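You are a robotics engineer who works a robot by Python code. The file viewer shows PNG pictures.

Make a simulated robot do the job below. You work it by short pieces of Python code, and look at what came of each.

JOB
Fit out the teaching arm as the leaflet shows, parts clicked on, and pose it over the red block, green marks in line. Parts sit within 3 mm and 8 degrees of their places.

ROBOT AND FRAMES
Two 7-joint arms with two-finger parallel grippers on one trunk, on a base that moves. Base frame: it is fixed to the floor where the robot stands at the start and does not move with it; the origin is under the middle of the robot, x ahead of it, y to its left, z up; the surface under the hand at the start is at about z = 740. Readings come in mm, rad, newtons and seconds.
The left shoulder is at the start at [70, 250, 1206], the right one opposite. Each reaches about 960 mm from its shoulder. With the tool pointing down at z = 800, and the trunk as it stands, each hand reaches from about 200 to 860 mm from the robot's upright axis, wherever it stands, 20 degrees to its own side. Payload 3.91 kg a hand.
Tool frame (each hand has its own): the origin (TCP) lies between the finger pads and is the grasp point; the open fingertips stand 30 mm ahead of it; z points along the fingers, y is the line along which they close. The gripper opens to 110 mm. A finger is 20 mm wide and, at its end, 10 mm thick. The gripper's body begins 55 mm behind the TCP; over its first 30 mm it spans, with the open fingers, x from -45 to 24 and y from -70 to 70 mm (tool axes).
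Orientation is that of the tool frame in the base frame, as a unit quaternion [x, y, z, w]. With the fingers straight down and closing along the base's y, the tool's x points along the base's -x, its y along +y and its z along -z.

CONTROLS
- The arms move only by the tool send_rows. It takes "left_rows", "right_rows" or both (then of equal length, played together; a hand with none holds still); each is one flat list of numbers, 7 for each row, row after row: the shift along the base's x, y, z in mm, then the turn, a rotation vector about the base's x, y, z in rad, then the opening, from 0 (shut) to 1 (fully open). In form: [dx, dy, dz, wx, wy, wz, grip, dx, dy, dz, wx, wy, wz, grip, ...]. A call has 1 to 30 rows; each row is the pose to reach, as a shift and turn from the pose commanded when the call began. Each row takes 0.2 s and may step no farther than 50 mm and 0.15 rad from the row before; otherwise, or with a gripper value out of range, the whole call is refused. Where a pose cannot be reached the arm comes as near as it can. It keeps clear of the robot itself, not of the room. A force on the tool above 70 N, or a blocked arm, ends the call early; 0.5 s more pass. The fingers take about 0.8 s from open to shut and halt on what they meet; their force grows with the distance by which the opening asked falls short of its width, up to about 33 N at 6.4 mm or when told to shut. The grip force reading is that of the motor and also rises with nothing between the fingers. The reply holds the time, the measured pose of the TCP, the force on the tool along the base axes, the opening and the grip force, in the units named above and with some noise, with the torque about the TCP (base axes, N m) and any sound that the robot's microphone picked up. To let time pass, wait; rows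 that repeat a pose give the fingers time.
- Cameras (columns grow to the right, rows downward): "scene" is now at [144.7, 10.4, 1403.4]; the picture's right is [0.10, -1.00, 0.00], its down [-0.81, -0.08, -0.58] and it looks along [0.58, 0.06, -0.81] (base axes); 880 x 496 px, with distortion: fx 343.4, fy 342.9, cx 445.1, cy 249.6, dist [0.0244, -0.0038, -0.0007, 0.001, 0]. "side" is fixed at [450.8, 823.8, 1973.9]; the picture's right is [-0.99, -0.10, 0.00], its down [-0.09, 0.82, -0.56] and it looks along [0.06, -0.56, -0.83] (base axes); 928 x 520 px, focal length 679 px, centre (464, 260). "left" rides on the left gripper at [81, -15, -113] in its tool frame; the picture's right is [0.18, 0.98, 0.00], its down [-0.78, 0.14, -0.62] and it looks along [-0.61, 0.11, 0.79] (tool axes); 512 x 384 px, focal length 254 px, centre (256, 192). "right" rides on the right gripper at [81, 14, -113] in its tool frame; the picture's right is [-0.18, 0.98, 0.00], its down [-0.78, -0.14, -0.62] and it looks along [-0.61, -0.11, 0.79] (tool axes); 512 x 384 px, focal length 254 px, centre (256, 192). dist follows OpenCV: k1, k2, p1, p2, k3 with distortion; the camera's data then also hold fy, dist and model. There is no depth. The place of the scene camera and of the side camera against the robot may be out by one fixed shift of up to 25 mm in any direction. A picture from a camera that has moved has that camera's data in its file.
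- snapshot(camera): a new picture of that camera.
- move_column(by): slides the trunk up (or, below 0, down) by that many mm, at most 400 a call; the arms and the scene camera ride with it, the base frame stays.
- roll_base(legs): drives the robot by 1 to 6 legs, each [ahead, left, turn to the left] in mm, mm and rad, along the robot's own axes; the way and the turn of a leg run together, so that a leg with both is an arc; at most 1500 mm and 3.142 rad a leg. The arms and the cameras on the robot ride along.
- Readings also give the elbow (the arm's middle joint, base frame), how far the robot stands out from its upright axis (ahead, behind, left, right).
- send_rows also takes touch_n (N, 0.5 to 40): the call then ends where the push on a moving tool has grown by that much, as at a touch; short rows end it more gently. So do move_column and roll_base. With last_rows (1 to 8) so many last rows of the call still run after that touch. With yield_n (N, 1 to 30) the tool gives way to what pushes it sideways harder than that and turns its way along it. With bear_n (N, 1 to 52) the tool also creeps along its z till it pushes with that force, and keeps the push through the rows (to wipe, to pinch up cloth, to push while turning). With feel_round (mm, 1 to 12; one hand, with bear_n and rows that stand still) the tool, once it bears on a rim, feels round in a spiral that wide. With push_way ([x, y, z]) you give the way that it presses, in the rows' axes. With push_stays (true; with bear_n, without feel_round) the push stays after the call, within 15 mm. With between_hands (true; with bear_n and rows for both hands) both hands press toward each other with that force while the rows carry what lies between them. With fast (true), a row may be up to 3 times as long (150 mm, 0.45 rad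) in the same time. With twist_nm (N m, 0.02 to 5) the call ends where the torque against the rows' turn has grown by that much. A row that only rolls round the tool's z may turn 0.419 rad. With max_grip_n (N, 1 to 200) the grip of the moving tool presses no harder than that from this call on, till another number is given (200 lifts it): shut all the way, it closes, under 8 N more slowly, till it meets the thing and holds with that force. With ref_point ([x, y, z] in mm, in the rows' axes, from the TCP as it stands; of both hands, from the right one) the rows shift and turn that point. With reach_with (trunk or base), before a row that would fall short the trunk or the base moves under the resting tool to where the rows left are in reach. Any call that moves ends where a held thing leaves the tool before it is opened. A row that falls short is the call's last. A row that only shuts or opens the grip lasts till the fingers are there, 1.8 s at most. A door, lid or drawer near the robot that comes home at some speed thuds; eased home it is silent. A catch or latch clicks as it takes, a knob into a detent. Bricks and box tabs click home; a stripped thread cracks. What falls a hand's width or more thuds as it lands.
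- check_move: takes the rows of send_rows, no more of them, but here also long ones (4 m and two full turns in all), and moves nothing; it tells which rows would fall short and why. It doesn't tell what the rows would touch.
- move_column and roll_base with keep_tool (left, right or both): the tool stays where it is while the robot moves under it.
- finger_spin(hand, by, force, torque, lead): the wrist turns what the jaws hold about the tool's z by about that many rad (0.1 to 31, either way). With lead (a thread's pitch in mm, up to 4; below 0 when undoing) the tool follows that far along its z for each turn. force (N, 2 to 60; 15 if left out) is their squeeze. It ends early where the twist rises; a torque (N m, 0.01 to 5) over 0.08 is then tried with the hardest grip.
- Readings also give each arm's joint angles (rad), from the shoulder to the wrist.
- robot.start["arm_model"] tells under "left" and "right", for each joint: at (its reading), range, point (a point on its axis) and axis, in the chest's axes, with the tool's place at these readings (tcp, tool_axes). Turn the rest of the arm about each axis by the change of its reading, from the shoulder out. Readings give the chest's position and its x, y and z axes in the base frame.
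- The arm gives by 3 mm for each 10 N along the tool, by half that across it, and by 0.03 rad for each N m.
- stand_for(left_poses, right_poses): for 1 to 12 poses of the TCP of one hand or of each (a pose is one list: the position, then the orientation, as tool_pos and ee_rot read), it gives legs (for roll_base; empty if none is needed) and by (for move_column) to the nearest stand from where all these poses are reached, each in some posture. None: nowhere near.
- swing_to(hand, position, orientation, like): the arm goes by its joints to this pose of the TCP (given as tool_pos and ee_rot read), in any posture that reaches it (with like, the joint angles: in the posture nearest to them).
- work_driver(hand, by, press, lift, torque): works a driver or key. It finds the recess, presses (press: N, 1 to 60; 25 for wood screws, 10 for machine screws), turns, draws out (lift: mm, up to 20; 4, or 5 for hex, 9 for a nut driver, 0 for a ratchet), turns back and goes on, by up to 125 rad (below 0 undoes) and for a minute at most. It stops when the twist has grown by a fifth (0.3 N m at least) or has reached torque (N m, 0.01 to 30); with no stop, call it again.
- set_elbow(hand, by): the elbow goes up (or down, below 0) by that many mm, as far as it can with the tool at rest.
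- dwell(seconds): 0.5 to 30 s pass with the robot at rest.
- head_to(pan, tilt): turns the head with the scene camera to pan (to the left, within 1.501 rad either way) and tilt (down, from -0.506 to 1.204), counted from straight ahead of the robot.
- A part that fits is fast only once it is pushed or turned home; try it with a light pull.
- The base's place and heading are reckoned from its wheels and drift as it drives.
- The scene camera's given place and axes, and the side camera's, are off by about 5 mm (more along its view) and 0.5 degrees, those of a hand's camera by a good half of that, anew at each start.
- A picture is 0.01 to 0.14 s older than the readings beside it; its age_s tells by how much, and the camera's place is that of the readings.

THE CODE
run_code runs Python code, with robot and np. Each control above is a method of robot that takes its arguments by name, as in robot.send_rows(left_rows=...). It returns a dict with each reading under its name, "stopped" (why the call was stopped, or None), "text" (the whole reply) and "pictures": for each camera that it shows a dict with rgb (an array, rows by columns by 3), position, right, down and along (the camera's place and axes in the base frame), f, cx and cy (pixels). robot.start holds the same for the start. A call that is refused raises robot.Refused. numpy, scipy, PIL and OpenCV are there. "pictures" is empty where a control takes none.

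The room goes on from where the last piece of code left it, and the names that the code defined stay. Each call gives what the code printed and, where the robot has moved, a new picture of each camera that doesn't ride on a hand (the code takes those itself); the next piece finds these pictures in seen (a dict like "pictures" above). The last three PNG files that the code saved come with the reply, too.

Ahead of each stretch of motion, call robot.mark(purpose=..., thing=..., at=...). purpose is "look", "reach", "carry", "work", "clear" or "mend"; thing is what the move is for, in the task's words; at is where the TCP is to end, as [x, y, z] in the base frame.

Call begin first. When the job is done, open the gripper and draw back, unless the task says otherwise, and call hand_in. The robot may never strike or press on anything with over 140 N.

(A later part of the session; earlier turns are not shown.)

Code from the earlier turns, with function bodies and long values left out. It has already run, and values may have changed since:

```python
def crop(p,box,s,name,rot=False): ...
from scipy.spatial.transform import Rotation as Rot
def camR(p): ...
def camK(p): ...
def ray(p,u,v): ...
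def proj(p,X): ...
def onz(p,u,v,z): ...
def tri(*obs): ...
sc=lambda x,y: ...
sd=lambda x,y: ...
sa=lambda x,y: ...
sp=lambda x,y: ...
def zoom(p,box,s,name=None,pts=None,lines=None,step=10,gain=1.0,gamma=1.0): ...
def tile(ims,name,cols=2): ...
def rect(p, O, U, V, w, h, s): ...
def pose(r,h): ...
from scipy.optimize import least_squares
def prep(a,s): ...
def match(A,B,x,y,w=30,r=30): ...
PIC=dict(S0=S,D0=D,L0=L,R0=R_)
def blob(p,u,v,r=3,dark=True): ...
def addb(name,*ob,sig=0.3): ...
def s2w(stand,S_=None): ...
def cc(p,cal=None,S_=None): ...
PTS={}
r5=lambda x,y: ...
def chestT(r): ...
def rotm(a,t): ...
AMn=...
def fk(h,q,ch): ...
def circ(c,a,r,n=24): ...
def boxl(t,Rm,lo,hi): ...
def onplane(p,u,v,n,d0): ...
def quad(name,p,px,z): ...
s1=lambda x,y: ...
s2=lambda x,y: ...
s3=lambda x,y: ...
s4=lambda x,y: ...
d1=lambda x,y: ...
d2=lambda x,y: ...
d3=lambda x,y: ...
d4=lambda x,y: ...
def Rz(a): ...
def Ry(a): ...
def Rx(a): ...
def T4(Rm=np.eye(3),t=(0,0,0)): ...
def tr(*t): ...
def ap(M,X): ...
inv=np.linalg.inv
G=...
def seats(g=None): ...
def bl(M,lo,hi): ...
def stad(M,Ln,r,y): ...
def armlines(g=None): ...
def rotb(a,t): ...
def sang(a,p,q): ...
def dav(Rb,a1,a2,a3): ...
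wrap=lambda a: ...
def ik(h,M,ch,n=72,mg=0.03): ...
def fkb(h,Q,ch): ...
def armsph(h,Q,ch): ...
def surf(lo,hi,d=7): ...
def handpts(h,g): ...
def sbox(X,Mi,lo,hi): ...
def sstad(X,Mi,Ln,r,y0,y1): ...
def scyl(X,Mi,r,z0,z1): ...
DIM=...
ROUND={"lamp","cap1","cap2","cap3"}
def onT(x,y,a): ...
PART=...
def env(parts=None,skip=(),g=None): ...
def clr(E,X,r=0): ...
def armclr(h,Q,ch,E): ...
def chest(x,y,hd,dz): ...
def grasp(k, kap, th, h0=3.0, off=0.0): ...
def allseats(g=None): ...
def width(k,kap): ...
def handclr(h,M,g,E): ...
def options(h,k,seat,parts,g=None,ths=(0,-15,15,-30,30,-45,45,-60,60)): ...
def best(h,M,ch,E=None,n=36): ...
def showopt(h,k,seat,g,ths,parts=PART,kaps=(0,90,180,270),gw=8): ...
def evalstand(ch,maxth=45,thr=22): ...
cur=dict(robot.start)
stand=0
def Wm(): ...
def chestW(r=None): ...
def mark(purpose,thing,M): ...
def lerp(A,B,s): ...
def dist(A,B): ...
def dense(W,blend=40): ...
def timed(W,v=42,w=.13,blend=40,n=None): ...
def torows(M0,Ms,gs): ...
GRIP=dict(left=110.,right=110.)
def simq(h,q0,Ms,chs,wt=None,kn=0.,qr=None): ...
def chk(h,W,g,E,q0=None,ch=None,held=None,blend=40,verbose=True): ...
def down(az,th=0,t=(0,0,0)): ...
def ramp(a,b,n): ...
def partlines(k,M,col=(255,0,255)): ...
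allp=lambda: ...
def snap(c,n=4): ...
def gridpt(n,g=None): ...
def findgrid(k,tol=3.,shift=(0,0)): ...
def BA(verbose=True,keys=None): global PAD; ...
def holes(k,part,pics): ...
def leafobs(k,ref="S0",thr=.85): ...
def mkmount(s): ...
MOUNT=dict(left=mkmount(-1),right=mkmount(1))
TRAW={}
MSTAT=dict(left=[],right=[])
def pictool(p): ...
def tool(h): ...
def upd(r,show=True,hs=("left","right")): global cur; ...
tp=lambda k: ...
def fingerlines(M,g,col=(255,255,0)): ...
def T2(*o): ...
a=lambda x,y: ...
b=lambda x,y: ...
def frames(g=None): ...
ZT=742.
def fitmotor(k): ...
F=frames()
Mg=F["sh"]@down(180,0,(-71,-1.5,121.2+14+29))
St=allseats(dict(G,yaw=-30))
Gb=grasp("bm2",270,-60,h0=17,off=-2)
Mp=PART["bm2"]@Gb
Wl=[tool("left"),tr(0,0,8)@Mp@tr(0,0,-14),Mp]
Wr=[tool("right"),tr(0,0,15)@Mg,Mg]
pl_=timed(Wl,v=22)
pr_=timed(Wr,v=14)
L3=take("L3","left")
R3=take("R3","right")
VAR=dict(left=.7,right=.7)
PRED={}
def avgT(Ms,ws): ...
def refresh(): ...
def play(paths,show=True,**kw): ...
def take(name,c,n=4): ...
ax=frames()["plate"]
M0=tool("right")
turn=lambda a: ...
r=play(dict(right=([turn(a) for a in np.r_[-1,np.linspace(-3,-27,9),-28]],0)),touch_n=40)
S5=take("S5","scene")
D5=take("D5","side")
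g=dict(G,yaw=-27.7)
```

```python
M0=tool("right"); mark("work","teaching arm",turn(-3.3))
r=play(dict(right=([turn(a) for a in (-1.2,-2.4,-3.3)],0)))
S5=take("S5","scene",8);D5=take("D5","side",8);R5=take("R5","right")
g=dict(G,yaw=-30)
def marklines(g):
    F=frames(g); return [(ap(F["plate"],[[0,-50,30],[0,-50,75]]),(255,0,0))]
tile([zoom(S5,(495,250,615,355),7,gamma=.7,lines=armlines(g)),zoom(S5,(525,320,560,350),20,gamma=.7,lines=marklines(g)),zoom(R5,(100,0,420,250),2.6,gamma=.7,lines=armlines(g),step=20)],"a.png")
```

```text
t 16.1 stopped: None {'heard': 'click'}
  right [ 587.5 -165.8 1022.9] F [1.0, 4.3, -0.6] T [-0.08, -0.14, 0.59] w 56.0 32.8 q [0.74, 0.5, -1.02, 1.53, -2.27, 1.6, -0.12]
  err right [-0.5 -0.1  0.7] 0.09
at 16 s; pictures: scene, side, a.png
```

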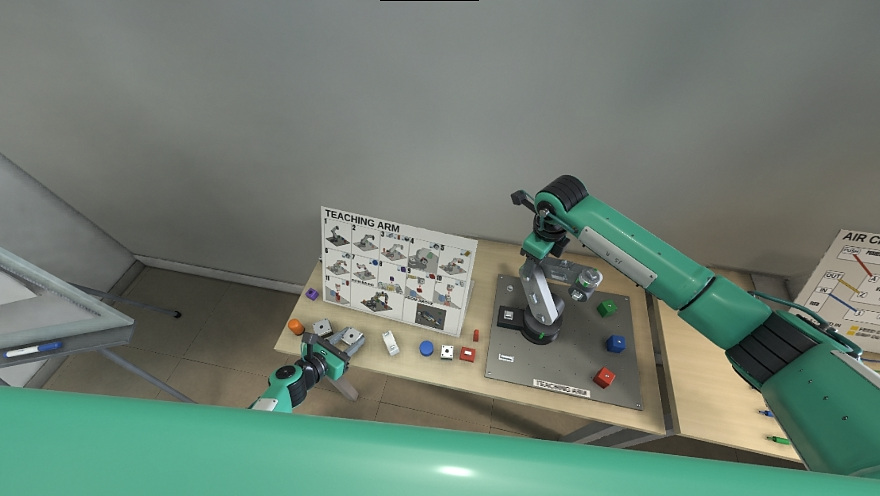

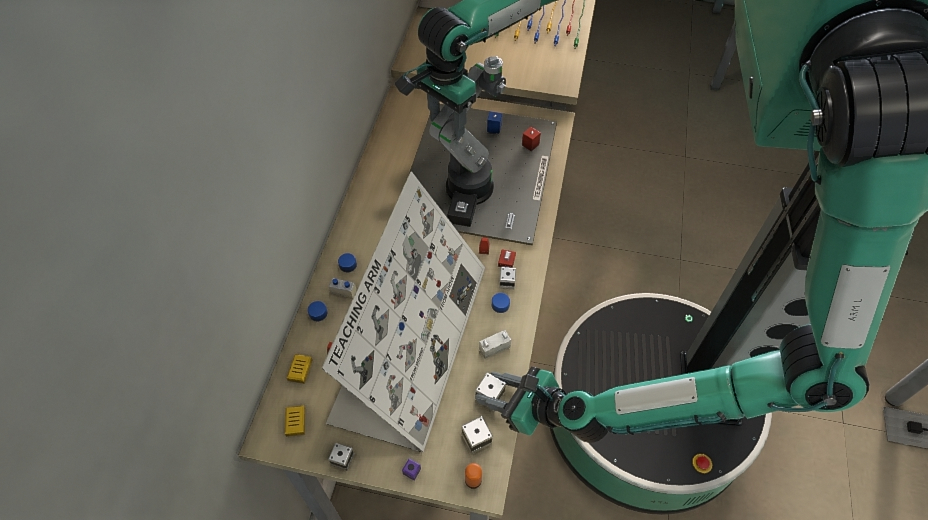

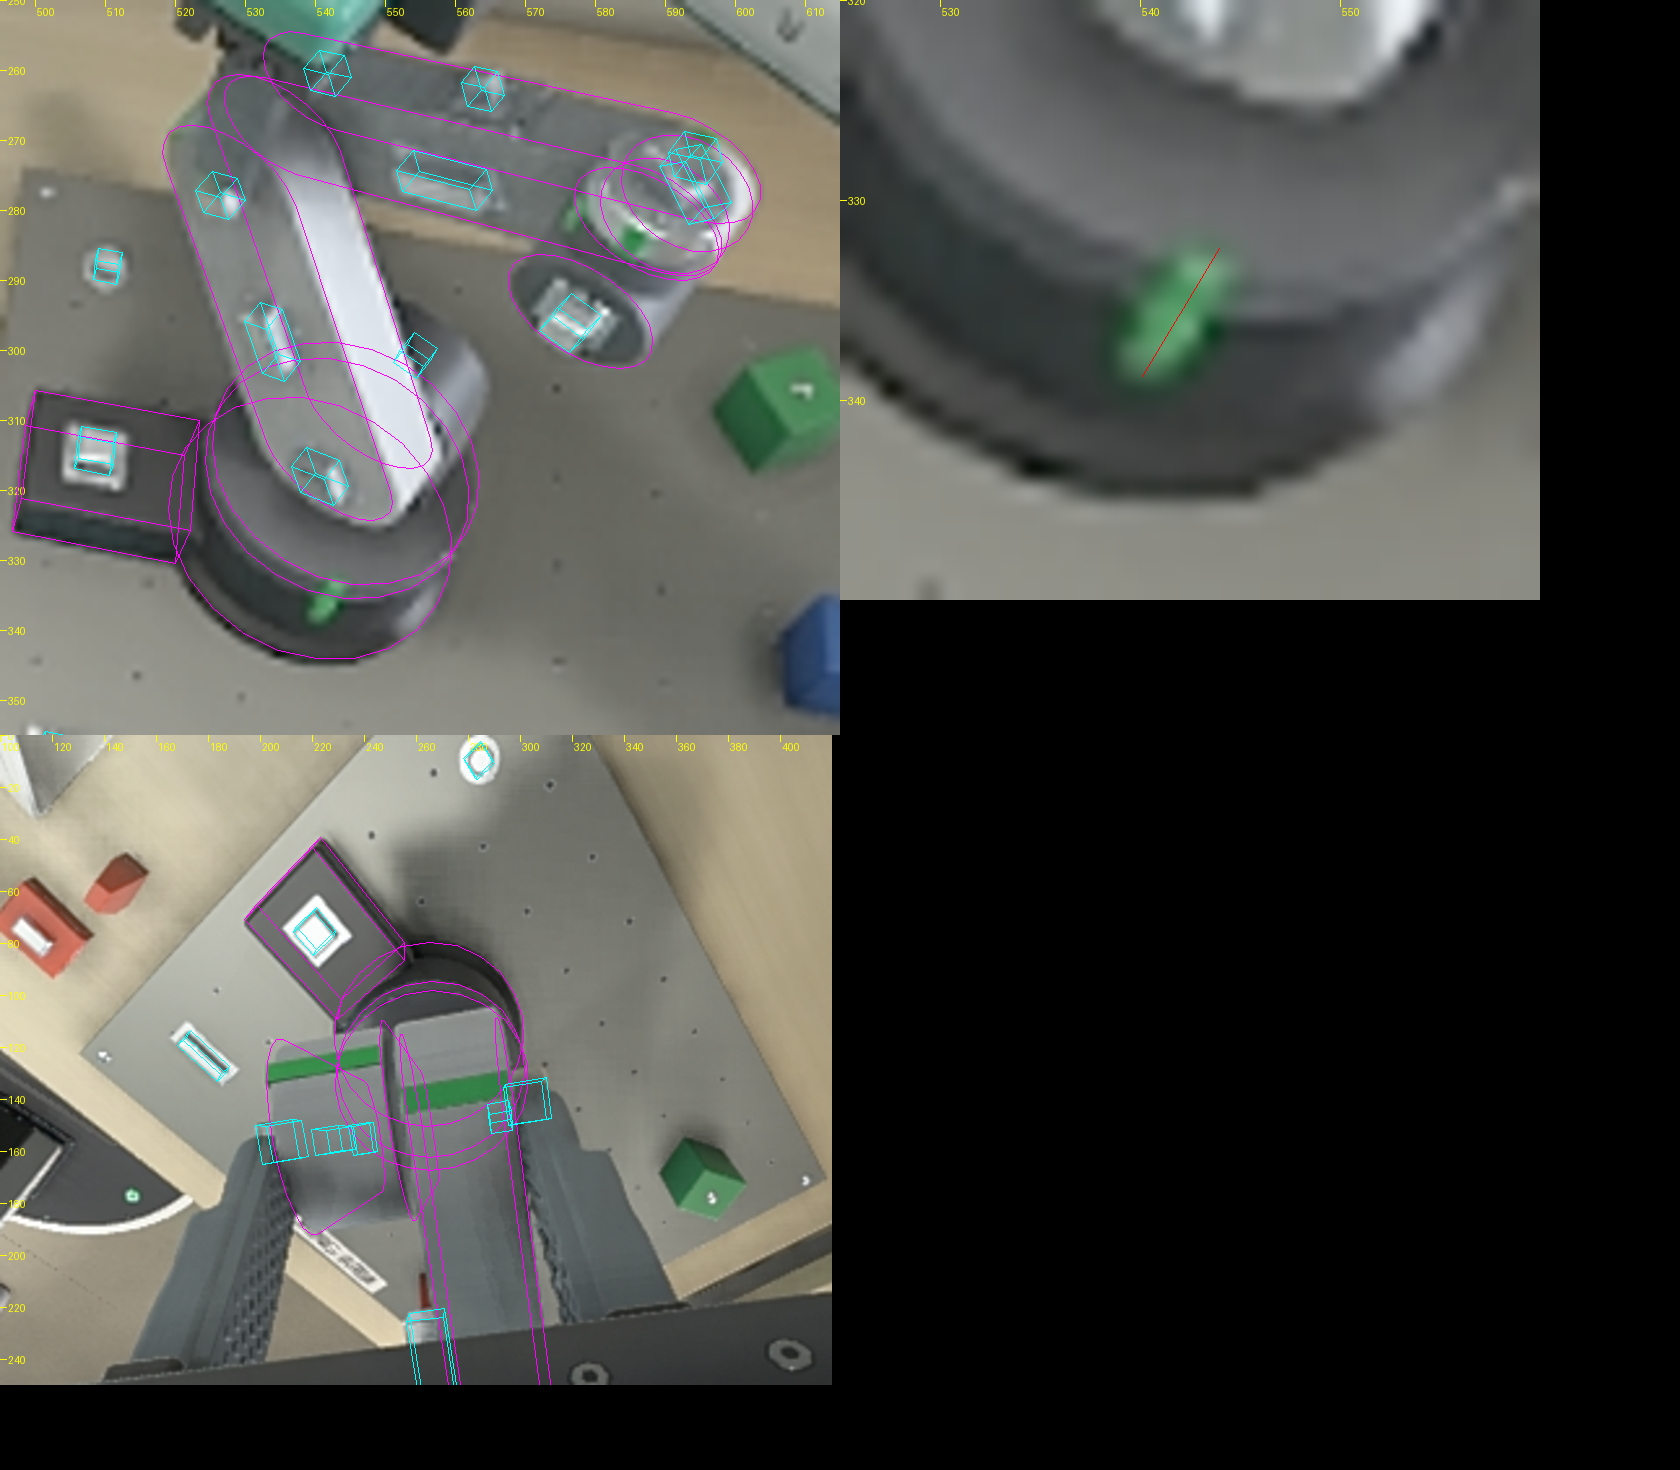

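```python
G["yaw"]=-30.
def fitheld(k,pic,M0,h="left",r=None,show=True,sig=(2,.5,1.5,.006,.006,.02)):
    # motor pose from its five holes; M0 = prior pose in the world
    p=cc(PIC[pic]); d={"b":16.,"s":11.}[k[0]]; loc=np.array([[a_*d,b_*d,DIM[k][2]+.7] for a_,b_ in[(0,0),(1,1),(1,-1),(-1,-1),(-1,1)]])
    z=(M0[:3,3]-p["position"])@p["along"]; s=p["f"]/(z-20); q0=proj(p,ap(M0,loc)); c=np.array(blob(p,*q0[0],7.5*s)); c=np.array(blob(p,*c,6.5*s))
    ob=np.array([c]+[blob(p,*(q+c-q0[0]),3.3*s) for q in q0[1:]])
    mk=lambda x:M0@T4(Rot.from_rotvec(x[3:]).as_matrix(),x[:3])
    f=lambda x:np.r_[((proj(p,ap(mk(x),loc))-ob)/.15).ravel(),x/np.array(sig)]
    s_=least_squares(f,np.zeros(6),loss="soft_l1"); 
    if show: print("fit",k,s_.x[:3],np.degrees(s_.x[3:]),"res",np.round(s_.fun[:10]*.15,2).tolist())
    return mk(s_.x)
Mw=fitheld("bm2","L4",PART["bm2"],sig=(2,2,1.2,.006,.006,.03)); HELD=inv(Wm()@PIC["L4"]["T"]["left"])@Mw; print(np.round(inv(HELD),3).tolist())
def heldpts(k,H): d=DIM[k]; return ap(H,surf((-d[0]/2,-d[1]/2,0),(d[0]/2,d[1]/2,d[2]),5))
St=allseats(); F=frames()
Sq=St["base"]@T4(Rz(180)); Mq=Sq@inv(HELD); print(np.round(Mq,2))
M1=St["base"]@tr(0,-52,24)@inv(St["base"])@Mq
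Wl=[tool("left"),tr(-6,3,62)@tool("left"),tr(-25,40,0)@lerp(tr(0,0,62)@tool("left"),M1,.85),M1]
chk("left",Wl,42,env(skip=("bm2",)),held=heldpts("bm2",HELD))
col=ap(F["wr"],[36,G["wy"],0]); azA=G["psi"]+G["yaw"]+180
Mcol=down(azA,-90,col)@tr(0,0,-18); Mpark=Mcol@tr(0,0,-95)
Mr0=tool("right"); Wr=[Mr0,tr(0,0,45)@Mr0,T4(lerp(Mr0,Mpark,.4)[:3,:3],col+[10,0,105]),T4(lerp(Mr0,Mpark,.8)[:3,:3],Mpark[:3,3]+[10,15,60]),Mpark]
Q=chk("right",Wr,70,env(skip=("peg_elm","peg_elc")))
```

```text
fit bm2 [-1.6  0.4 -0.7] [ 0.2  0.  -0. ] res [-0.01, -0.07, 0.04, 0.09, -0.02, -0.05, 0.05, 0.03, -0.06, -0.01]
[[-0.0, -1.0, 0.001, 0.076], [-0.495, -0.001, -0.869, 13.881], [0.869, -0.001, -0.495, 40.15], [0.0, 0.0, 0.0, 1.0]]
[[   0.5   -0.1    0.9  542.3]
 [  -0.1   -1.    -0.1 -132.9]
 [   0.9   -0.    -0.5  820.6]
 [   0.     0.     0.     1. ]]
left n 44 fingers (15.8, 'table', 0) body (28.5, 'bm1', 0) held (-0.9, 'table', 0) arm 118 0 self 101 lim 0.01 2 miss 18.8 q [-0.06, -0.39, -0.43, 0.99, 1.45, 0.47, 1.51] el [  64.9   89.5 1110. ]
right n 60 fingers (8.2, 'up', 0) body (40.8, 'peg_pur', 0) held None arm 66 0 self 240 lim 0.36 6 miss 0.2 q [-0.39, 0.63, 0.1, 1.74, -0.79, 0.94, -1.82] el [ -36.2 -487.1 1171.2]
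at 16 s; pictures: none, as the robot has not moved
```

```python
S5=cc(PIC["S5"]);S=cc(PIC["S0"])
print("tray corner",tri((S,52,281),(S5,134,321)),"foot",onz(S5,178,315,0),onz(S,171,398,0))
Mlift=tr(-6,3,70)@tool("left")
ql=chk("left",[tool("left"),Mlift],42,env(skip=("bm2",)),verbose=False)[-1]; qr=Q[-1]
def simdrive(B,hands,ch0=None,n=20):
    c0=ch0 or chestW(); c1=chest(*B); A_,B_=T4(c0[1],c0[0]),T4(c1[1],c1[0]); chs=[(M[:3,3],M[:3,:3]) for M in(lerp(A_,B_,s) for s in np.linspace(0,1,n))]; out={}
    for h,(q,M) in hands.items():
        Qd,bad=simq(h,q,[M]*n,chs); cl=[armclr(h,q_,c,env()) for q_,c in zip(Qd,chs)]; rng=AMn[h]["rng"]
        print(" drive",h,"arm",round(min(c[0][0] for c in cl)),"self",round(min(c[1][0] for c in cl)),"lim",np.minimum(Qd-rng[:,0],rng[:,1]-Qd).min().round(2),"miss",round(bad,1),Qd[-1].round(2).tolist(),fk(h,Qd[-1],c1)[2][3]); out[h]=Qd[-1]
    return out,c1
for B in((200,-70,-38,270),(190,-90,-45,270)):
    print(B); qs,c1=simdrive(B,dict(left=(ql,Mlift),right=(qr,Mpark)))
    chk("left",[Mlift,tr(-25,40,0)@lerp(Mlift,M1,.85),M1,Mq],42,env(skip=("bm2","peg_base")),q0=qs["left"],ch=c1)
    chk("right",[Mpark,Mcol],50,env(),q0=qs["right"],ch=c1)
```

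```text
tray corner (array([ 499. , 1051.5,  621.5]), array([4.1, 4.1])) foot [ 770.4 1466.8    0. ] [ 340.  1070.3    0. ]
(200, -70, -38, 270)
 drive left arm 177 self 110 lim 0.18 miss 0.0 [-0.97, -0.22, 0.74, 1.4, 2.38, -0.89, 0.81] [ 120.3  220.7 1241.4]
 drive right arm 237 self 256 lim 0.63 miss 0.2 [-0.13, 0.56, -0.5, 1.88, -1.1, 1.02, -1.68] [ -41.7 -455.4 1133.4]
left n 44 fingers (3.3, 'tur', 42) body (17.6, 'peg_shm', 42) held None arm 93 43 self 73 lim 0.01 5 miss 77.6 q [-0.61, -0.39, 0.22, 1.57, 2.85, -0.13, 0.18] el [ 169.2   86.6 1159.7]
right n 12 fingers (2.8, 'fo', 9) body (45.7, 'fo', 10) held None arm 142 10 self 230 lim 0.63 4 miss 0.2 q [-0.06, 0.42, -0.65, 1.86, -1.27, 0.9, -1.59] el [  10.  -426.1 1105.1]
(190, -90, -45, 270)
 drive left arm 177 self 107 lim 0.16 miss 0.0 [-0.97, -0.24, 0.83, 1.29, 2.45, -0.96, 0.79] [ 141.3  201.5 1242.5]
 drive right arm 237 self 242 lim 0.68 miss 0.1 [-0.0, 0.48, -0.65, 1.83, -1.17, 1.03, -1.62] [ -43.1 -449.9 1115. ]
left n 44 fingers (3.3, 'tur', 42) body (17.6, 'peg_shm', 42) held None arm 89 43 self 73 lim 0.01 5 miss 77.1 q [-0.63, -0.39, 0.31, 1.61, 2.85, -0.11, 0.27] el [ 174.3   75.8 1163.7]
right n 12 fingers (2.8, 'fo', 9) body (45.7, 'fo', 10) held None arm 142 10 self 215 lim 0.68 4 miss 0.1 q [0.04, 0.32, -0.78, 1.79, -1.33, 0.92, -1.54] el [   9.3 -418.5 1093.2]
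at 16 s; pictures: none, as the robot has not moved
```

```python
def fam(h,M,ch,E=None,n=36,mg=.15,thr=15):
    Q=ik(h,M,ch,n,mg=mg)
    if not len(Q): print("  none"); return Q
    d,ds=armclr(h,Q,ch,E or env()); Ps,_=fkb(h,Q,ch); ok=(d>thr)&(ds>5)
    for q,e,a_,b_ in list(zip(Q[ok],Ps[ok,3],d[ok],ds[ok]))[:14]: print("  ",e.round(0),np.round(q,1),int(a_),int(b_))
    return Q[ok]
cB=chest(200,-70,-38,270)
print("lift@A");fam("left",Mlift,chestW(),n=18);print("lift@B");fam("left",Mlift,cB,n=18);print("base");fam("left",Mq,cB,n=18)
print("sw pick");fam("left",PART["sw"]@grasp("sw",180,15),cB,n=24)
print("y1 pick");fam("left",PART["y1"]@grasp("y1",90,15),cB,n=24);
```

```text
lift@A
   [  -3.  469. 1150.] [-0.3  0.6 -0.4  1.5  2.2 -0.1  1.4] 178 257
   [  53.  524. 1185.] [-0.1  0.8 -0.8  1.5 -1.7 -0.2 -0.7] 178 294
   [ 126.  553. 1222.] [ 0.2  0.9 -1.3  1.5 -1.5 -0.4 -0.8] 177 313
   [ 206.  553. 1255.] [ 0.6  0.9 -1.8  1.5 -1.3 -0.7 -0.7] 178 311
   [ 284.  525. 1281.] [ 0.9  0.8 -2.3  1.5 -1.1 -0.9 -0.6] 178 298
   [ -23.  228. 1088.] [-0.3 -0.1  0.4  1.5  1.2 -0.8  1.6] 177 137
   [ -44.  311. 1098.] [-0.3  0.1  0.1  1.5  1.4 -0.6  1.7] 177 168
   [ -37.  395. 1119.] [-0.3  0.4 -0.1  1.5  1.6 -0.3  1.8] 177 211
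   [  -3.  469. 1150.] [-0.3  0.6 -0.4  1.5 -1.   0.1 -1.8] 178 257
   [  53.  524. 1185.] [-0.1  0.8 -0.8  1.5  1.4  0.2  2.4] 178 294
   [ 126.  553. 1222.] [ 0.2  0.9 -1.3  1.5  1.7  0.4  2.4] 177 313
   [ 206.  553. 1255.] [ 0.6  0.9 -1.8  1.5  1.8  0.7  2.5] 178 311
   [ 284.  525. 1281.] [ 0.9  0.8 -2.3  1.5  2.   0.9  2.6] 178 298
   [ -23.  228. 1088.] [-0.3 -0.1  0.4  1.5 -1.9  0.8 -1.6] 177 137
lift@B
   [ 422.  435. 1285.] [-0.9  0.8 -0.9  1.4 -1.7 -1.3 -0.4] 179 294
   [ 491.  407. 1254.] [-0.6  0.9 -1.4  1.4 -1.5 -1.5 -0.4] 179 309
   [ 542.  359. 1216.] [-0.2  0.9 -2.   1.4 -1.2 -1.8 -0.3] 180 308
   [ 422.  435. 1285.] [-0.9  0.8 -0.9  1.4  1.4  1.3  2.7] 179 294
   [ 491.  407. 1254.] [-0.6  0.9 -1.4  1.4  1.7  1.5  2.7] 179 309
   [ 542.  359. 1216.] [-0.2  0.9 -2.   1.4  2.   1.8  2.8] 180 308
   [ 422.  435. 1285.] [ 2.3  2.3  2.2  1.4 -1.7 -1.3 -0.4] 179 294
   [ 491.  407. 1254.] [ 2.6  2.2  1.7  1.4 -1.5 -1.5 -0.4] 179 309
   [ 422.  435. 1285.] [2.3 2.3 2.2 1.4 1.4 1.3 2.7] 179 294
   [ 491.  407. 1254.] [2.6 2.2 1.7 1.4 1.7 1.5 2.7] 179 309
base
   [ 409.  207. 1096.] [-0.2  0.3 -1.   1.5 -1.1 -1.3 -1.2] 114 198
   [ 491.  187. 1098.] [-0.   0.4 -1.3  1.5 -0.9 -1.5 -1. ] 115 222
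   [ 562.  142. 1109.] [ 0.2  0.4 -1.7  1.5 -0.6 -1.7 -0.9] 85 221
   [ 612.   77. 1129.] [ 0.5  0.3 -2.   1.5 -0.4 -1.8 -0.7] 55 202
   [ 250.  165. 1121.] [-0.5 -0.1 -0.4  1.5 -1.6 -0.9 -1.3] 114 116
   [ 325.  199. 1104.] [-0.4  0.1 -0.7  1.5 -1.4 -1.1 -1.3] 114 157
   [ 409.  207. 1096.] [-0.2  0.3 -1.   1.5  2.   1.3  2. ] 114 198
   [ 491.  187. 1098.] [-0.   0.4 -1.3  1.5  2.2  1.5  2.1] 115 222
   [ 562.  142. 1109.] [ 0.2  0.4 -1.7  1.5  2.5  1.7  2.3] 85 221
   [ 250.  165. 1121.] [-0.5 -0.1 -0.4  1.5  1.5  0.9  1.9] 114 116
   [ 325.  199. 1104.] [-0.4  0.1 -0.7  1.5  1.8  1.1  1.9] 114 157
sw pick
y1 pick
   [ 694.  322. 1319.] [ 0.5  1.2 -1.8  1.2  0.3 -0.2  2. ] 16 354
   [ 680.    1. 1190.] [ 0.8  0.2  2.3  1.2 -0.5 -0.9 -1.5] 19 187
   [ 680.    1. 1190.] [0.8 0.2 2.3 1.2 2.6 0.9 1.6] 19 187
at 16 s; pictures: none, as the robot has not moved
```

```python
E0=env(); CAND={}
for k in("sw","y1","y2","cap1","cap2","f2","sm2"):
    E=env(skip=(k,)); c=[]
    for th in(0,10,20,30,-20,-30):
        for kap in(range(0,360,30) if k in ROUND else (0,90,180,270)):
            M=PART[k]@grasp(k,kap,th); a_,b_=handclr("left",M,width(k,kap)+14,E)
            if b_[0]>11 and a_[0]>3: c.append((th,kap,M,b_[0]))
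    CAND[k]=c; print(k,[(th,kap,int(b_)) for th,kap,M,b_ in c])
for B in[(200,-70,-38,270),(260,-40,-35,270),(320,-40,-35,270),(300,-40,-20,290),(300,-60,-50,290),(360,-80,-35,290),(300,40,-35,290),(300,-40,-35,150)]:
    ch=chest(*B); row=[]
    for k,c in CAND.items():
        v={}
        for th,kap,M,b_ in c: v[abs(th)]=max(v.get(abs(th),-99),int(best("left",M,ch,E0,48)[0]))
        row.append(k+":"+"/".join(str(v.get(t,"")) if v.get(t,0)>-99 else "x" for t in(0,10,20,30)))
    print(B,*row)
```

```text
sw [(0, 90, 14), (0, 180, 31), (0, 270, 14), (10, 90, 13), (10, 180, 42), (10, 270, 14), (20, 90, 13), (20, 180, 38), (20, 270, 14), (30, 90, 13), (30, 180, 35), (30, 270, 14), (-20, 0, 18), (-20, 90, 14), (-20, 270, 13), (-30, 0, 48), (-30, 90, 14), (-30, 270, 13)]
y1 [(10, 90, 20), (20, 90, 28), (30, 90, 20), (-30, 270, 20)]
y2 [(0, 0, 12), (0, 90, 27), (10, 0, 17), (10, 90, 33), (20, 0, 21), (20, 90, 28), (30, 0, 26), (30, 90, 25), (-20, 180, 21), (-20, 270, 27), (-30, 180, 26), (-30, 270, 40)]
cap1 [(0, 150, 13), (0, 180, 16), (10, 150, 28), (10, 180, 33), (10, 210, 19), (20, 120, 16), (20, 150, 33), (20, 180, 38), (20, 210, 30), (30, 120, 24), (30, 150, 26), (30, 180, 36), (30, 210, 42), (30, 240, 14), (-20, 30, 21), (-30, 0, 36), (-30, 30, 42), (-30, 60, 14), (-30, 300, 23), (-30, 330, 26)]
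cap2 [(10, 180, 11), (20, 150, 21), (20, 180, 28), (30, 150, 30), (30, 180, 27), (30, 210, 19), (-30, 0, 17), (-30, 30, 19)]
f2 [(0, 90, 37), (0, 180, 23), (0, 270, 37), (10, 90, 39), (10, 180, 14), (10, 270, 35), (20, 90, 40), (20, 270, 33), (30, 90, 42), (30, 270, 31), (-20, 0, 42), (-20, 90, 33), (-20, 270, 40), (-30, 0, 31), (-30, 90, 31), (-30, 270, 42)]
sm2 [(0, 0, 13), (0, 90, 22), (0, 180, 18), (0, 270, 22), (10, 0, 34), (10, 270, 30), (20, 0, 52), (20, 270, 31), (30, 0, 64), (30, 270, 18), (-20, 90, 20), (-20, 180, 18), (-30, 90, 16), (-30, 180, 29)]
(200, -70, -38, 270) sw:19/31/29/31 y1:/32/8/-18 y2:27/26/24/17 cap1:7/42/38/47 cap2:/20/29/20 f2:29/34/35/35 sm2:0/33/59/21
(260, -40, -35, 270) sw:18/30/20/28 y1:/32/13/-11 y2:31/33/41/50 cap1:6/41/36/46 cap2:/19/30/23 f2:28/34/35/34 sm2:-4/38/70/91
(320, -40, -35, 270) sw:18/29/19/27 y1:/28/16/-4 y2:25/37/44/56 cap1:6/41/33/44 cap2:/19/33/20 f2:28/34/34/32 sm2:5/39/72/96
(300, -40, -20, 290) sw:18/30/20/29 y1:/27/13/-13 y2:27/35/44/56 cap1:6/41/37/45 cap2:/19/31/21 f2:28/34/35/44 sm2:0/39/72/99
(300, -60, -50, 290) sw:18/30/23/26 y1:/31/13/-5 y2:31/32/39/37 cap1:7/41/35/43 cap2:/20/29/22 f2:28/34/34/32 sm2:1/34/56/51
(360, -80, -35, 290) sw:18/30/21/29 y1:/28/16/-2 y2:27/34/44/55 cap1:6/41/35/39 cap2:/19/33/21 f2:28/34/34/31 sm2:-4/37/66/81
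(300, 40, -35, 290) sw:17/30/19/23 y1:/28/12/-6 y2:24/42/50/60 cap1:5/41/36/44 cap2:/19/30/23 f2:28/34/34/31 sm2:5/37/76/106
(300, -40, -35, 150) sw:17/30/18/20 y1:/27/16/-1 y2:24/39/44/60 cap1:4/39/33/34 cap2:/19/33/19 f2:28/34/34/31 sm2:-6/29/72/99
at 16 s; pictures: none, as the robot has not moved
```

```python
print("base@A");fam("left",Mq,chestW(),n=36,mg=.05)
cB=chest(260,-40,-35,270)
print("base@B");fam("left",Mq,cB,n=24)
for th,kap in((0,0),(0,120),(0,150),(15,150),(30,150),(15,120),(-15,330),(-30,300)):
    M=St["lamp"]@grasp("lamp",kap,th,h0=22); print(th,kap,handclr("left",M,40,env(skip=("peg_lamp",))),int(best("left",M,chestW(),E0,48)[0]),int(best("left",M,cB,E0,48)[0]))
```

```text
base@A
   [ 182.  130. 1112.] [ 0.3 -0.3 -0.9  0.7 -1.3 -0.7 -1.4] 113 116
   [ 198.  140. 1114.] [ 0.3 -0.2 -1.1  0.7 -1.2 -0.7 -1.4] 113 116
   [ 216.  148. 1118.] [ 0.4 -0.2 -1.2  0.7 -1.  -0.8 -1.3] 113 116
   [ 233.  154. 1125.] [ 0.4 -0.2 -1.4  0.7 -0.9 -0.8 -1.3] 114 115
   [ 251.  156. 1133.] [ 0.5 -0.2 -1.5  0.7 -0.8 -0.9 -1.2] 114 115
   [ 267.  156. 1142.] [ 0.5 -0.2 -1.7  0.7 -0.6 -0.9 -1.1] 114 116
   [ 283.  152. 1153.] [ 0.6 -0.2 -1.8  0.7 -0.5 -1.  -1.1] 114 116
   [ 297.  146. 1165.] [ 0.7 -0.2 -2.   0.7 -0.4 -1.  -1. ] 115 116
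   [ 309.  137. 1177.] [ 0.7 -0.2 -2.1  0.7 -0.3 -1.  -1. ] 115 116
   [ 319.  126. 1190.] [ 0.7 -0.3 -2.3  0.7 -0.1 -1.  -0.9] 116 117
   [ 326.  113. 1202.] [ 0.8 -0.3 -2.4  0.7 -0.  -1.  -0.8] 116 117
   [ 155.  103. 1114.] [ 0.2 -0.3 -0.6  0.7 -1.6 -0.6 -1.4] 113 114
   [ 168.  117. 1112.] [ 0.2 -0.3 -0.7  0.7 -1.4 -0.6 -1.4] 113 116
   [ 182.  130. 1112.] [ 0.3 -0.3 -0.9  0.7  1.8  0.7  1.8] 113 116
base@B
   [ 427.  209. 1087.] [-0.2  0.2 -1.   1.4 -1.2 -1.4 -1.2] 114 178
   [ 486.  197. 1083.] [-0.1  0.2 -1.3  1.4 -1.  -1.5 -1.1] 114 195
   [ 540.  171. 1086.] [ 0.1  0.3 -1.5  1.4 -0.8 -1.7 -1. ] 93 200
   [ 586.  133. 1095.] [ 0.2  0.2 -1.8  1.4 -0.6 -1.8 -0.9] 58 191
   [ 263.  161. 1133.] [-0.5 -0.2 -0.4  1.4 -1.8 -0.9 -1.2] 114 97
   [ 312.  191. 1113.] [-0.5 -0.1 -0.6  1.4 -1.6 -1.  -1.2] 114 122
   [ 367.  207. 1097.] [-0.4  0.1 -0.8  1.4 -1.4 -1.2 -1.2] 114 151
   [ 427.  209. 1087.] [-0.2  0.2 -1.   1.4  1.9  1.4  2. ] 114 178
   [ 486.  197. 1083.] [-0.1  0.2 -1.3  1.4  2.1  1.5  2. ] 114 195
   [ 540.  171. 1086.] [ 0.1  0.3 -1.5  1.4  2.3  1.7  2.1] 93 200
   [ 586.  133. 1095.] [ 0.2  0.2 -1.8  1.4  2.5  1.8  2.3] 58 191
   [ 263.  161. 1133.] [-0.5 -0.2 -0.4  1.4  1.3  0.9  1.9] 114 97
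   [ 312.  191. 1113.] [-0.5 -0.1 -0.6  1.4  1.6  1.   1.9] 114 122
   [ 367.  207. 1097.] [-0.4  0.1 -0.8  1.4  1.7  1.2  1.9] 114 151
0 0 ((53.3, 'tur'), (19.6, 'up')) -99 -9
0 120 ((72.6, 'tur'), (21.9, 'fo')) -99 -9
0 150 ((61.2, 'peg_base'), (21.9, 'fo')) -99 -9
15 150 ((62.9, 'peg_base'), (45.3, 'fo')) -99 23
30 150 ((62.8, 'peg_base'), (64.8, 'leaf')) -99 30
15 120 ((69.6, 'tur'), (48.3, 'fo')) -99 36
-15 330 ((62.9, 'peg_base'), (13.7, 'fo')) -99 23
-30 300 ((67.2, 'tur'), (15.3, 'fo')) -99 28
at 16 s; pictures: none, as the robot has not moved
```

```python
def nearest(h,M,like,ch=None,n=180):
    Q=ik(h,M,ch or chestW(),n,mg=.05); return Q[np.linalg.norm(Q-np.array(like),axis=1).argmin()]
def chkswing(h,q0,q1,g,E,ch=None,held=None,verbose=True):
    ch=ch or chestW(); Q=np.linspace(q0,q1,25); Ms=[T4(f[1],f[0]) for f in(fk(h,q,ch) for q in Q)]; fp,bp=handpts(h,g)
    cf=min(clr(E,ap(M,fp))+(i,) for i,M in enumerate(Ms)); cb=min(clr(E,ap(M,bp))+(i,) for i,M in enumerate(Ms)); chd=None if held is None else min(clr(E,ap(M,held))+(i,) for i,M in enumerate(Ms))
    d,ds=armclr(h,Q,ch,E); X=np.array([M[:3,3] for M in Ms]); e=X[-1]-X[0]; s=np.clip((X-X[0])@e/(e@e+1e-9),0,1); dev=np.linalg.norm(X-X[0]-s[:,None]*e,axis=1).max(); sink=min(X[0,2],X[-1,2])-X[:,2].min()
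    if verbose: print("swing",h,"fingers",cf,"body",cb,"held",chd,"arm",round(d.min()),d.argmin(),"self",round(ds.min()),"dev",round(dev),"sink",round(sink),"dq",np.round(np.array(q1)-q0,1))
    return dict(f=cf[0],b=cb[0],h=None if chd is None else chd[0],a=d.min(),s=ds.min(),dev=dev,sink=sink)
Mlift=tr(-12,5,85)@tool("left"); M1=St["base"]@tr(0,-58,36)@inv(St["base"])@Mq
ql=chk("left",[tool("left"),tr(0,0,20)@tool("left"),Mlift],42,env(skip=("bm2",)))[-1]
q1=nearest("left",M1,[.2,-.15,-1.05,.9,2.,.7,1.8]); print(q1.round(2).tolist())
chkswing("left",ql,q1,42,env(skip=("bm2",)),held=heldpts("bm2",HELD))
chk("left",[M1,tr(0,0,16)@Mq,Mq],42,env(skip=("bm2","peg_base")),q0=q1);
```

```text
left n 28 fingers (15.8, 'table', 0) body (28.5, 'bm1', 0) held None arm 118 0 self 193 lim 0.65 2 miss 0.2 q [-0.35, 0.51, -0.25, 1.58, 1.6, -0.19, 1.85] el [ -33.4  440.8 1140.4]
[0.15, -0.12, -1.04, 1.06, 2.06, 0.85, 1.56]
swing left fingers (13.8, 'leaf', 18) body (43.6, 'sm1', 16) held (-2.5, 'leaf', 16) arm 116 14 self 140 dev 46 sink 38 dq [ 0.5 -0.6 -0.8 -0.5  0.5  1.  -0.3]
left n 28 fingers (3.3, 'tur', 26) body (17.6, 'peg_shm', 25) held None arm 114 26 self 116 lim 0.17 2 miss 0.1 q [0.31, -0.24, -1.05, 0.69, 1.98, 0.74, 1.79] el [ 197.3  139.7 1114. ]
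at 16 s; pictures: none, as the robot has not moved
```

```python
Eb=env(skip=("bm2",)); hp=heldpts("bm2",HELD)
for s,off in((.5,(-15,0,15)),(.7,(-25,0,20)),(.85,(-35,0,25)),(1,(-45,0,30))):
    Mi=tr(*off)@lerp(Mlift,M1,s); qi=nearest("left",Mi,ql+(q1-ql)*min(1,s+.1)); print(s,qi.round(2).tolist())
    chkswing("left",ql,qi,42,Eb,held=hp); chk("left",[Mi,M1,tr(0,0,16)@Mq,Mq],42,env(skip=("bm2","peg_base")),q0=qi)
```

```text
0.5 [-0.06, 0.4, -0.89, 1.61, 2.26, 0.57, 1.34]
swing left fingers (67.8, 'bm1', 0) body (99.3, 'bm1', 0) held (58.6, 'bm1', 0) arm 177 12 self 227 dev 25 sink 0 dq [ 0.3 -0.1 -0.6  0.   0.7  0.8 -0.5]
left n 44 fingers (3.3, 'tur', 42) body (17.6, 'peg_shm', 41) held None arm 114 42 self 117 lim 0.14 2 miss 0.2 q [0.28, -0.26, -0.94, 0.69, 1.88, 0.7, 1.76] el [ 185.9  132.4 1112.4]
0.7 [-0.03, 0.21, -0.94, 1.52, 2.19, 0.71, 1.33]
swing left fingers (67.8, 'bm1', 0) body (96.9, 'wh', 13) held (52.6, 'leaf', 18) arm 165 12 self 194 dev 24 sink 0 dq [ 0.3 -0.3 -0.7 -0.1  0.6  0.9 -0.5]
left n 44 fingers (3.3, 'tur', 42) body (17.6, 'peg_shm', 41) held None arm 114 42 self 117 lim 0.15 2 miss 0.2 q [0.29, -0.25, -0.96, 0.69, 1.9, 0.71, 1.77] el [ 188.4  134.1 1112.7]
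0.85 [0.02, 0.08, -1.02, 1.41, 2.13, 0.84, 1.39]
swing left fingers (62.4, 'leaf', 17) body (86.0, 'wh', 11) held (42.1, 'leaf', 17) arm 154 12 self 173 dev 30 sink 7 dq [ 0.4 -0.4 -0.8 -0.2  0.5  1.  -0.5]
left n 44 fingers (3.3, 'tur', 42) body (17.6, 'peg_shm', 41) held None arm 114 42 self 117 lim 0.16 2 miss 0.2 q [0.3, -0.24, -1.02, 0.69, 1.95, 0.73, 1.78] el [ 194.3  137.9 1113.5]
1 [0.05, -0.08, -1.06, 1.26, 2.07, 0.93, 1.45]
swing left fingers (47.6, 'f1', 17) body (72.8, 'wh', 11) held (30.6, 'f1', 17) arm 142 12 self 150 dev 42 sink 24 dq [ 0.4 -0.6 -0.8 -0.3  0.5  1.1 -0.4]
left n 44 fingers (3.3, 'tur', 42) body (17.6, 'peg_shm', 41) held None arm 114 42 self 116 lim 0.17 2 miss 0.1 q [0.31, -0.24, -1.04, 0.69, 1.97, 0.74, 1.79] el [ 197.   139.5 1113.9]
at 16 s; pictures: none, as the robot has not moved
```

```python
def swing(h,M,q):
    B=inv(Wm())@M; r=robot.swing_to(hand=h,position=[float(x) for x in B[:3,3]],orientation=[float(x) for x in Rot.from_matrix(B[:3,:3]).as_quat()],like=[float(x) for x in q])
    PRED[h]=(B,1.); VAR[h]=0.; return upd(r,True,(h,))
mark("clear","teaching arm",Mpark)
play(dict(right=([tool("right")],72)),show=False)
Wr[0]=tool("right"); Wr[1]=tr(0,0,45)@Wr[0]
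pr_=timed(Wr); pl_=timed([tool("left"),tr(0,0,20)@tool("left"),Mlift],v=25)
pl_=[tool("left")]*(len(pr_)-len(pl_))+pl_
play(dict(left=(pl_,0),right=(pr_,[72]*4+ramp(72,56,len(pr_)-4))))
take("L6","left");take("R6","right")
Mi=tr(-25,0,20)@lerp(Mlift,M1,.7); qi=nearest("left",Mi,ql+(q1-ql)*.8)
mark("carry","big motor",Mq)
swing("left",Mi,qi); print(qi.round(2).tolist())
take("L7","left")
Q=chk("left",[tool("left"),M1],42,Eb,held=hp)
play(dict(left=(timed([tool("left"),M1]),0)))
L8=take("L8","left");R8=take("R8","right")
zoom(L8,(0,0,512,300),3,"a.png",lines=armlines()+partlines("bm2",tool("left")@HELD),step=20)
zoom(R8,(0,0,512,300),3,"b.png",lines=armlines()+partlines("bm2",tool("left")@HELD),step=20)
```

```text
t 20.5 stopped: None {}
  left [431.6 296.9 866.5] F [-0.3, 0.3, -1.9] T [0.01, 0.06, 0.01] w 41.8 33.2 q [-0.35, 0.54, -0.28, 1.59, 1.59, -0.17, 1.89]
  right [ 435.6 -340.  1081.4] F [-0.9, -0.5, -0.9] T [0.0, -0.04, -0.03] w 56.0 0.0 q [-0.4, 0.64, 0.1, 1.74, -0.78, 0.93, -1.83]
  err left [ 0.7 -0.1  0.2] 0.09
  err right [-0.4 -0.  -0.4] 0.36
Traceback (most recent call last):
  File "code42", line 14, in <module>
    swing("left",Mi,qi); print(qi.round(2).tolist())
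    ~~~~~^^^^^^^^^^^^^^
  File "code42", line 3, in swing
    B=inv(Wm())@M; r=robot.swing_to(hand=h,position=[float(x) for x in B[:3,3]],orientation=[float(x) for x in Rot.from_matrix(B[:3,:3]).as_quat()],like=[float(x) for x in q])
                     ~~~~~~~~~~~~~~^^^^^^^^^^^^^^^^^^^^^^^^^^^^^^^^^^^^^^^^^^^^^^^^^^^^^^^^^^^^^^^^^^^^^^^^^^^^^^^^^^^^^^^^^^^^^^^^^^^^^^^^^^^^^^^^^^^^^^^^^^^^^^^^^^^^^^^^^^^^
Refused: it found no way there; nothing moved
at 20 s; pictures: scene, side
```

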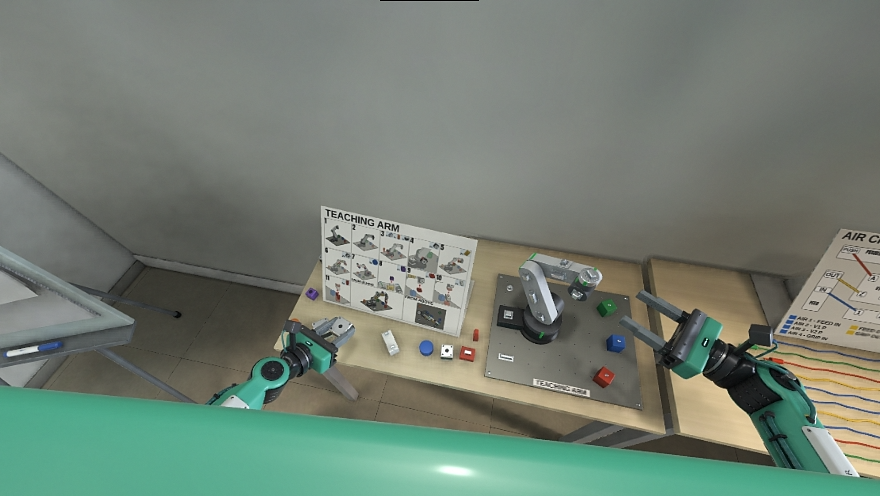

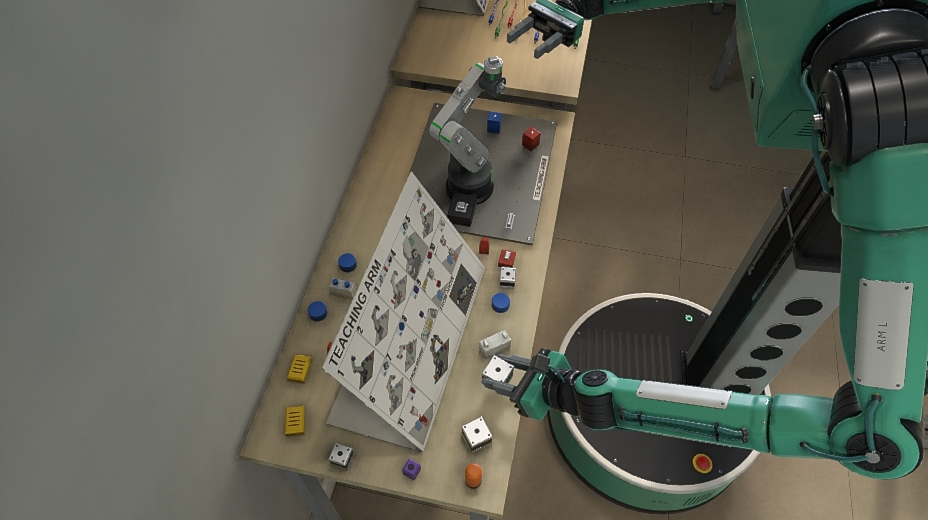

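```python
def cm(h,W,g=0):
    Ms=timed(W) if len(timed(W))<=30 else timed(W,n=30); return robot.check_move(**{h+"_rows":torows(tool(h),Ms,g)})["text"]
print(cm("left",[tool("left"),M1,tr(0,0,16)@Mq,Mq]))
print(cm("left",[tool("left"),Mi]))
Q=chk("left",[tool("left"),Mi,M1,tr(0,0,16)@Mq,Mq],42,Eb); print(Q[::5].round(2))
```

```text
left hand would fall short: row 12 (row 12: the arm would meet the robot's body; short by 8.0 mm and 0.0 rad; another posture of the arm reaches the last pose; with reach_with the robot looks for a place from which the rows are in reach)
every row is in reach
left n 60 fingers (3.3, 'tur', 58) body (17.6, 'peg_shm', 57) held None arm 105 35 self 93 lim 0.01 2 miss 56.1 q [0.16, -0.39, -0.46, 0.7, 1.39, 0.51, 1.73] el [ 143.4   88.5 1116.5]
[[-0.3  0.5 -0.3  1.6  1.6 -0.2  1.9]
 [-0.4  0.  -0.1  1.6  0.8 -0.3  2.3]
 [-0.4 -0.4 -0.   1.6  0.5 -0.2  2.2]
 [-0.3 -0.4 -0.1  1.5 -0.1 -0.1  2.8]
 [-0.3 -0.4 -0.2  1.4 -0.1 -0.1  2.9]
 [-0.3 -0.4 -0.2  1.3 -0.1 -0.1  2.9]
 [-0.1 -0.4 -0.2  1.2 -0.1 -0.   2.9]
 [-0.1 -0.4 -0.2  1.   0.2  0.2  2.6]
 [ 0.  -0.4 -0.4  0.9  1.5  0.5  1.5]
 [ 0.1 -0.4 -0.4  0.8  1.5  0.5  1.6]
 [ 0.1 -0.4 -0.5  0.7  1.4  0.5  1.7]
 [ 0.1 -0.4 -0.5  0.7  1.4  0.5  1.7]]
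at 20 s; pictures: scene, side
```

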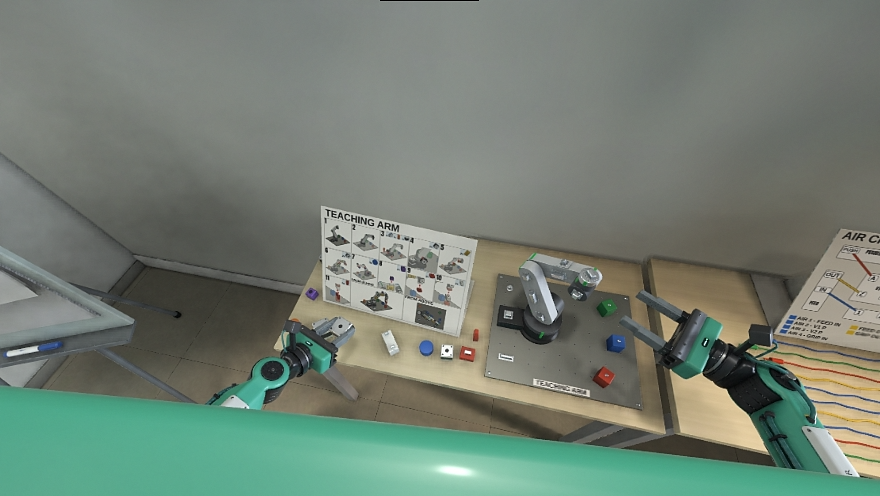

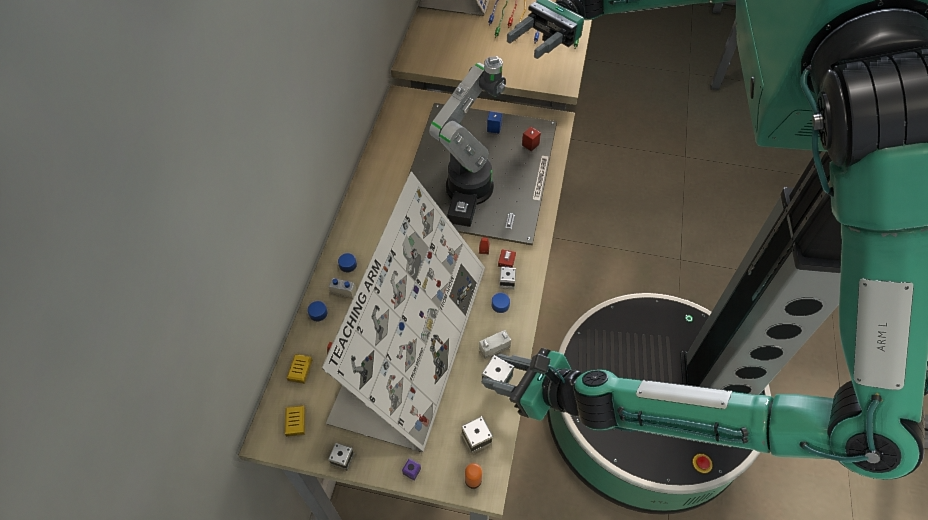

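```python
ql=np.array(cur["left_joint angles"]); Mlift=tool("left")
for s,off in((.5,(-20,0,30)),(.5,(-50,0,70)),(.3,(-40,0,60))):
    Mi=tr(*off)@lerp(Mlift,M1,s); qi=nearest("left",Mi,[0,.55,-1.,1.6,2.1,.6,1.5]); print(s,qi.round(2).tolist())
    c=chkswing("left",ql,qi,42,Eb,held=hp)
    try: swing("left",Mi,qi); break
    except robot.Refused as e: print("refused",e)
```

```text
0.5 [0.03, 0.49, -1.05, 1.67, 2.31, 0.69, 1.42]
swing left fingers (69.4, 'bm1', 0) body (101.8, 'bm1', 0) held (59.9, 'bm1', 0) arm 184 9 self 242 dev 33 sink 0 dq [ 0.4 -0.1 -0.8  0.1  0.7  0.9 -0.5]
refused it found no way there; nothing moved
0.5 [-0.03, 0.53, -1.03, 1.84, 2.35, 0.77, 1.33]
swing left fingers (69.4, 'bm1', 0) body (101.8, 'bm1', 0) held (59.9, 'bm1', 0) arm 194 3 self 238 dev 43 sink 0 dq [ 0.3 -0.  -0.8  0.3  0.8  0.9 -0.6]
refused it found no way there; nothing moved
0.3 [-0.03, 0.75, -1.03, 1.86, 2.31, 0.61, 1.49]
swing left fingers (69.4, 'bm1', 0) body (101.8, 'bm1', 0) held (59.9, 'bm1', 0) arm 196 0 self 243 dev 41 sink 0 dq [ 0.3  0.2 -0.7  0.3  0.7  0.8 -0.4]
refused it found no way there; nothing moved
at 20 s; pictures: scene, side
```

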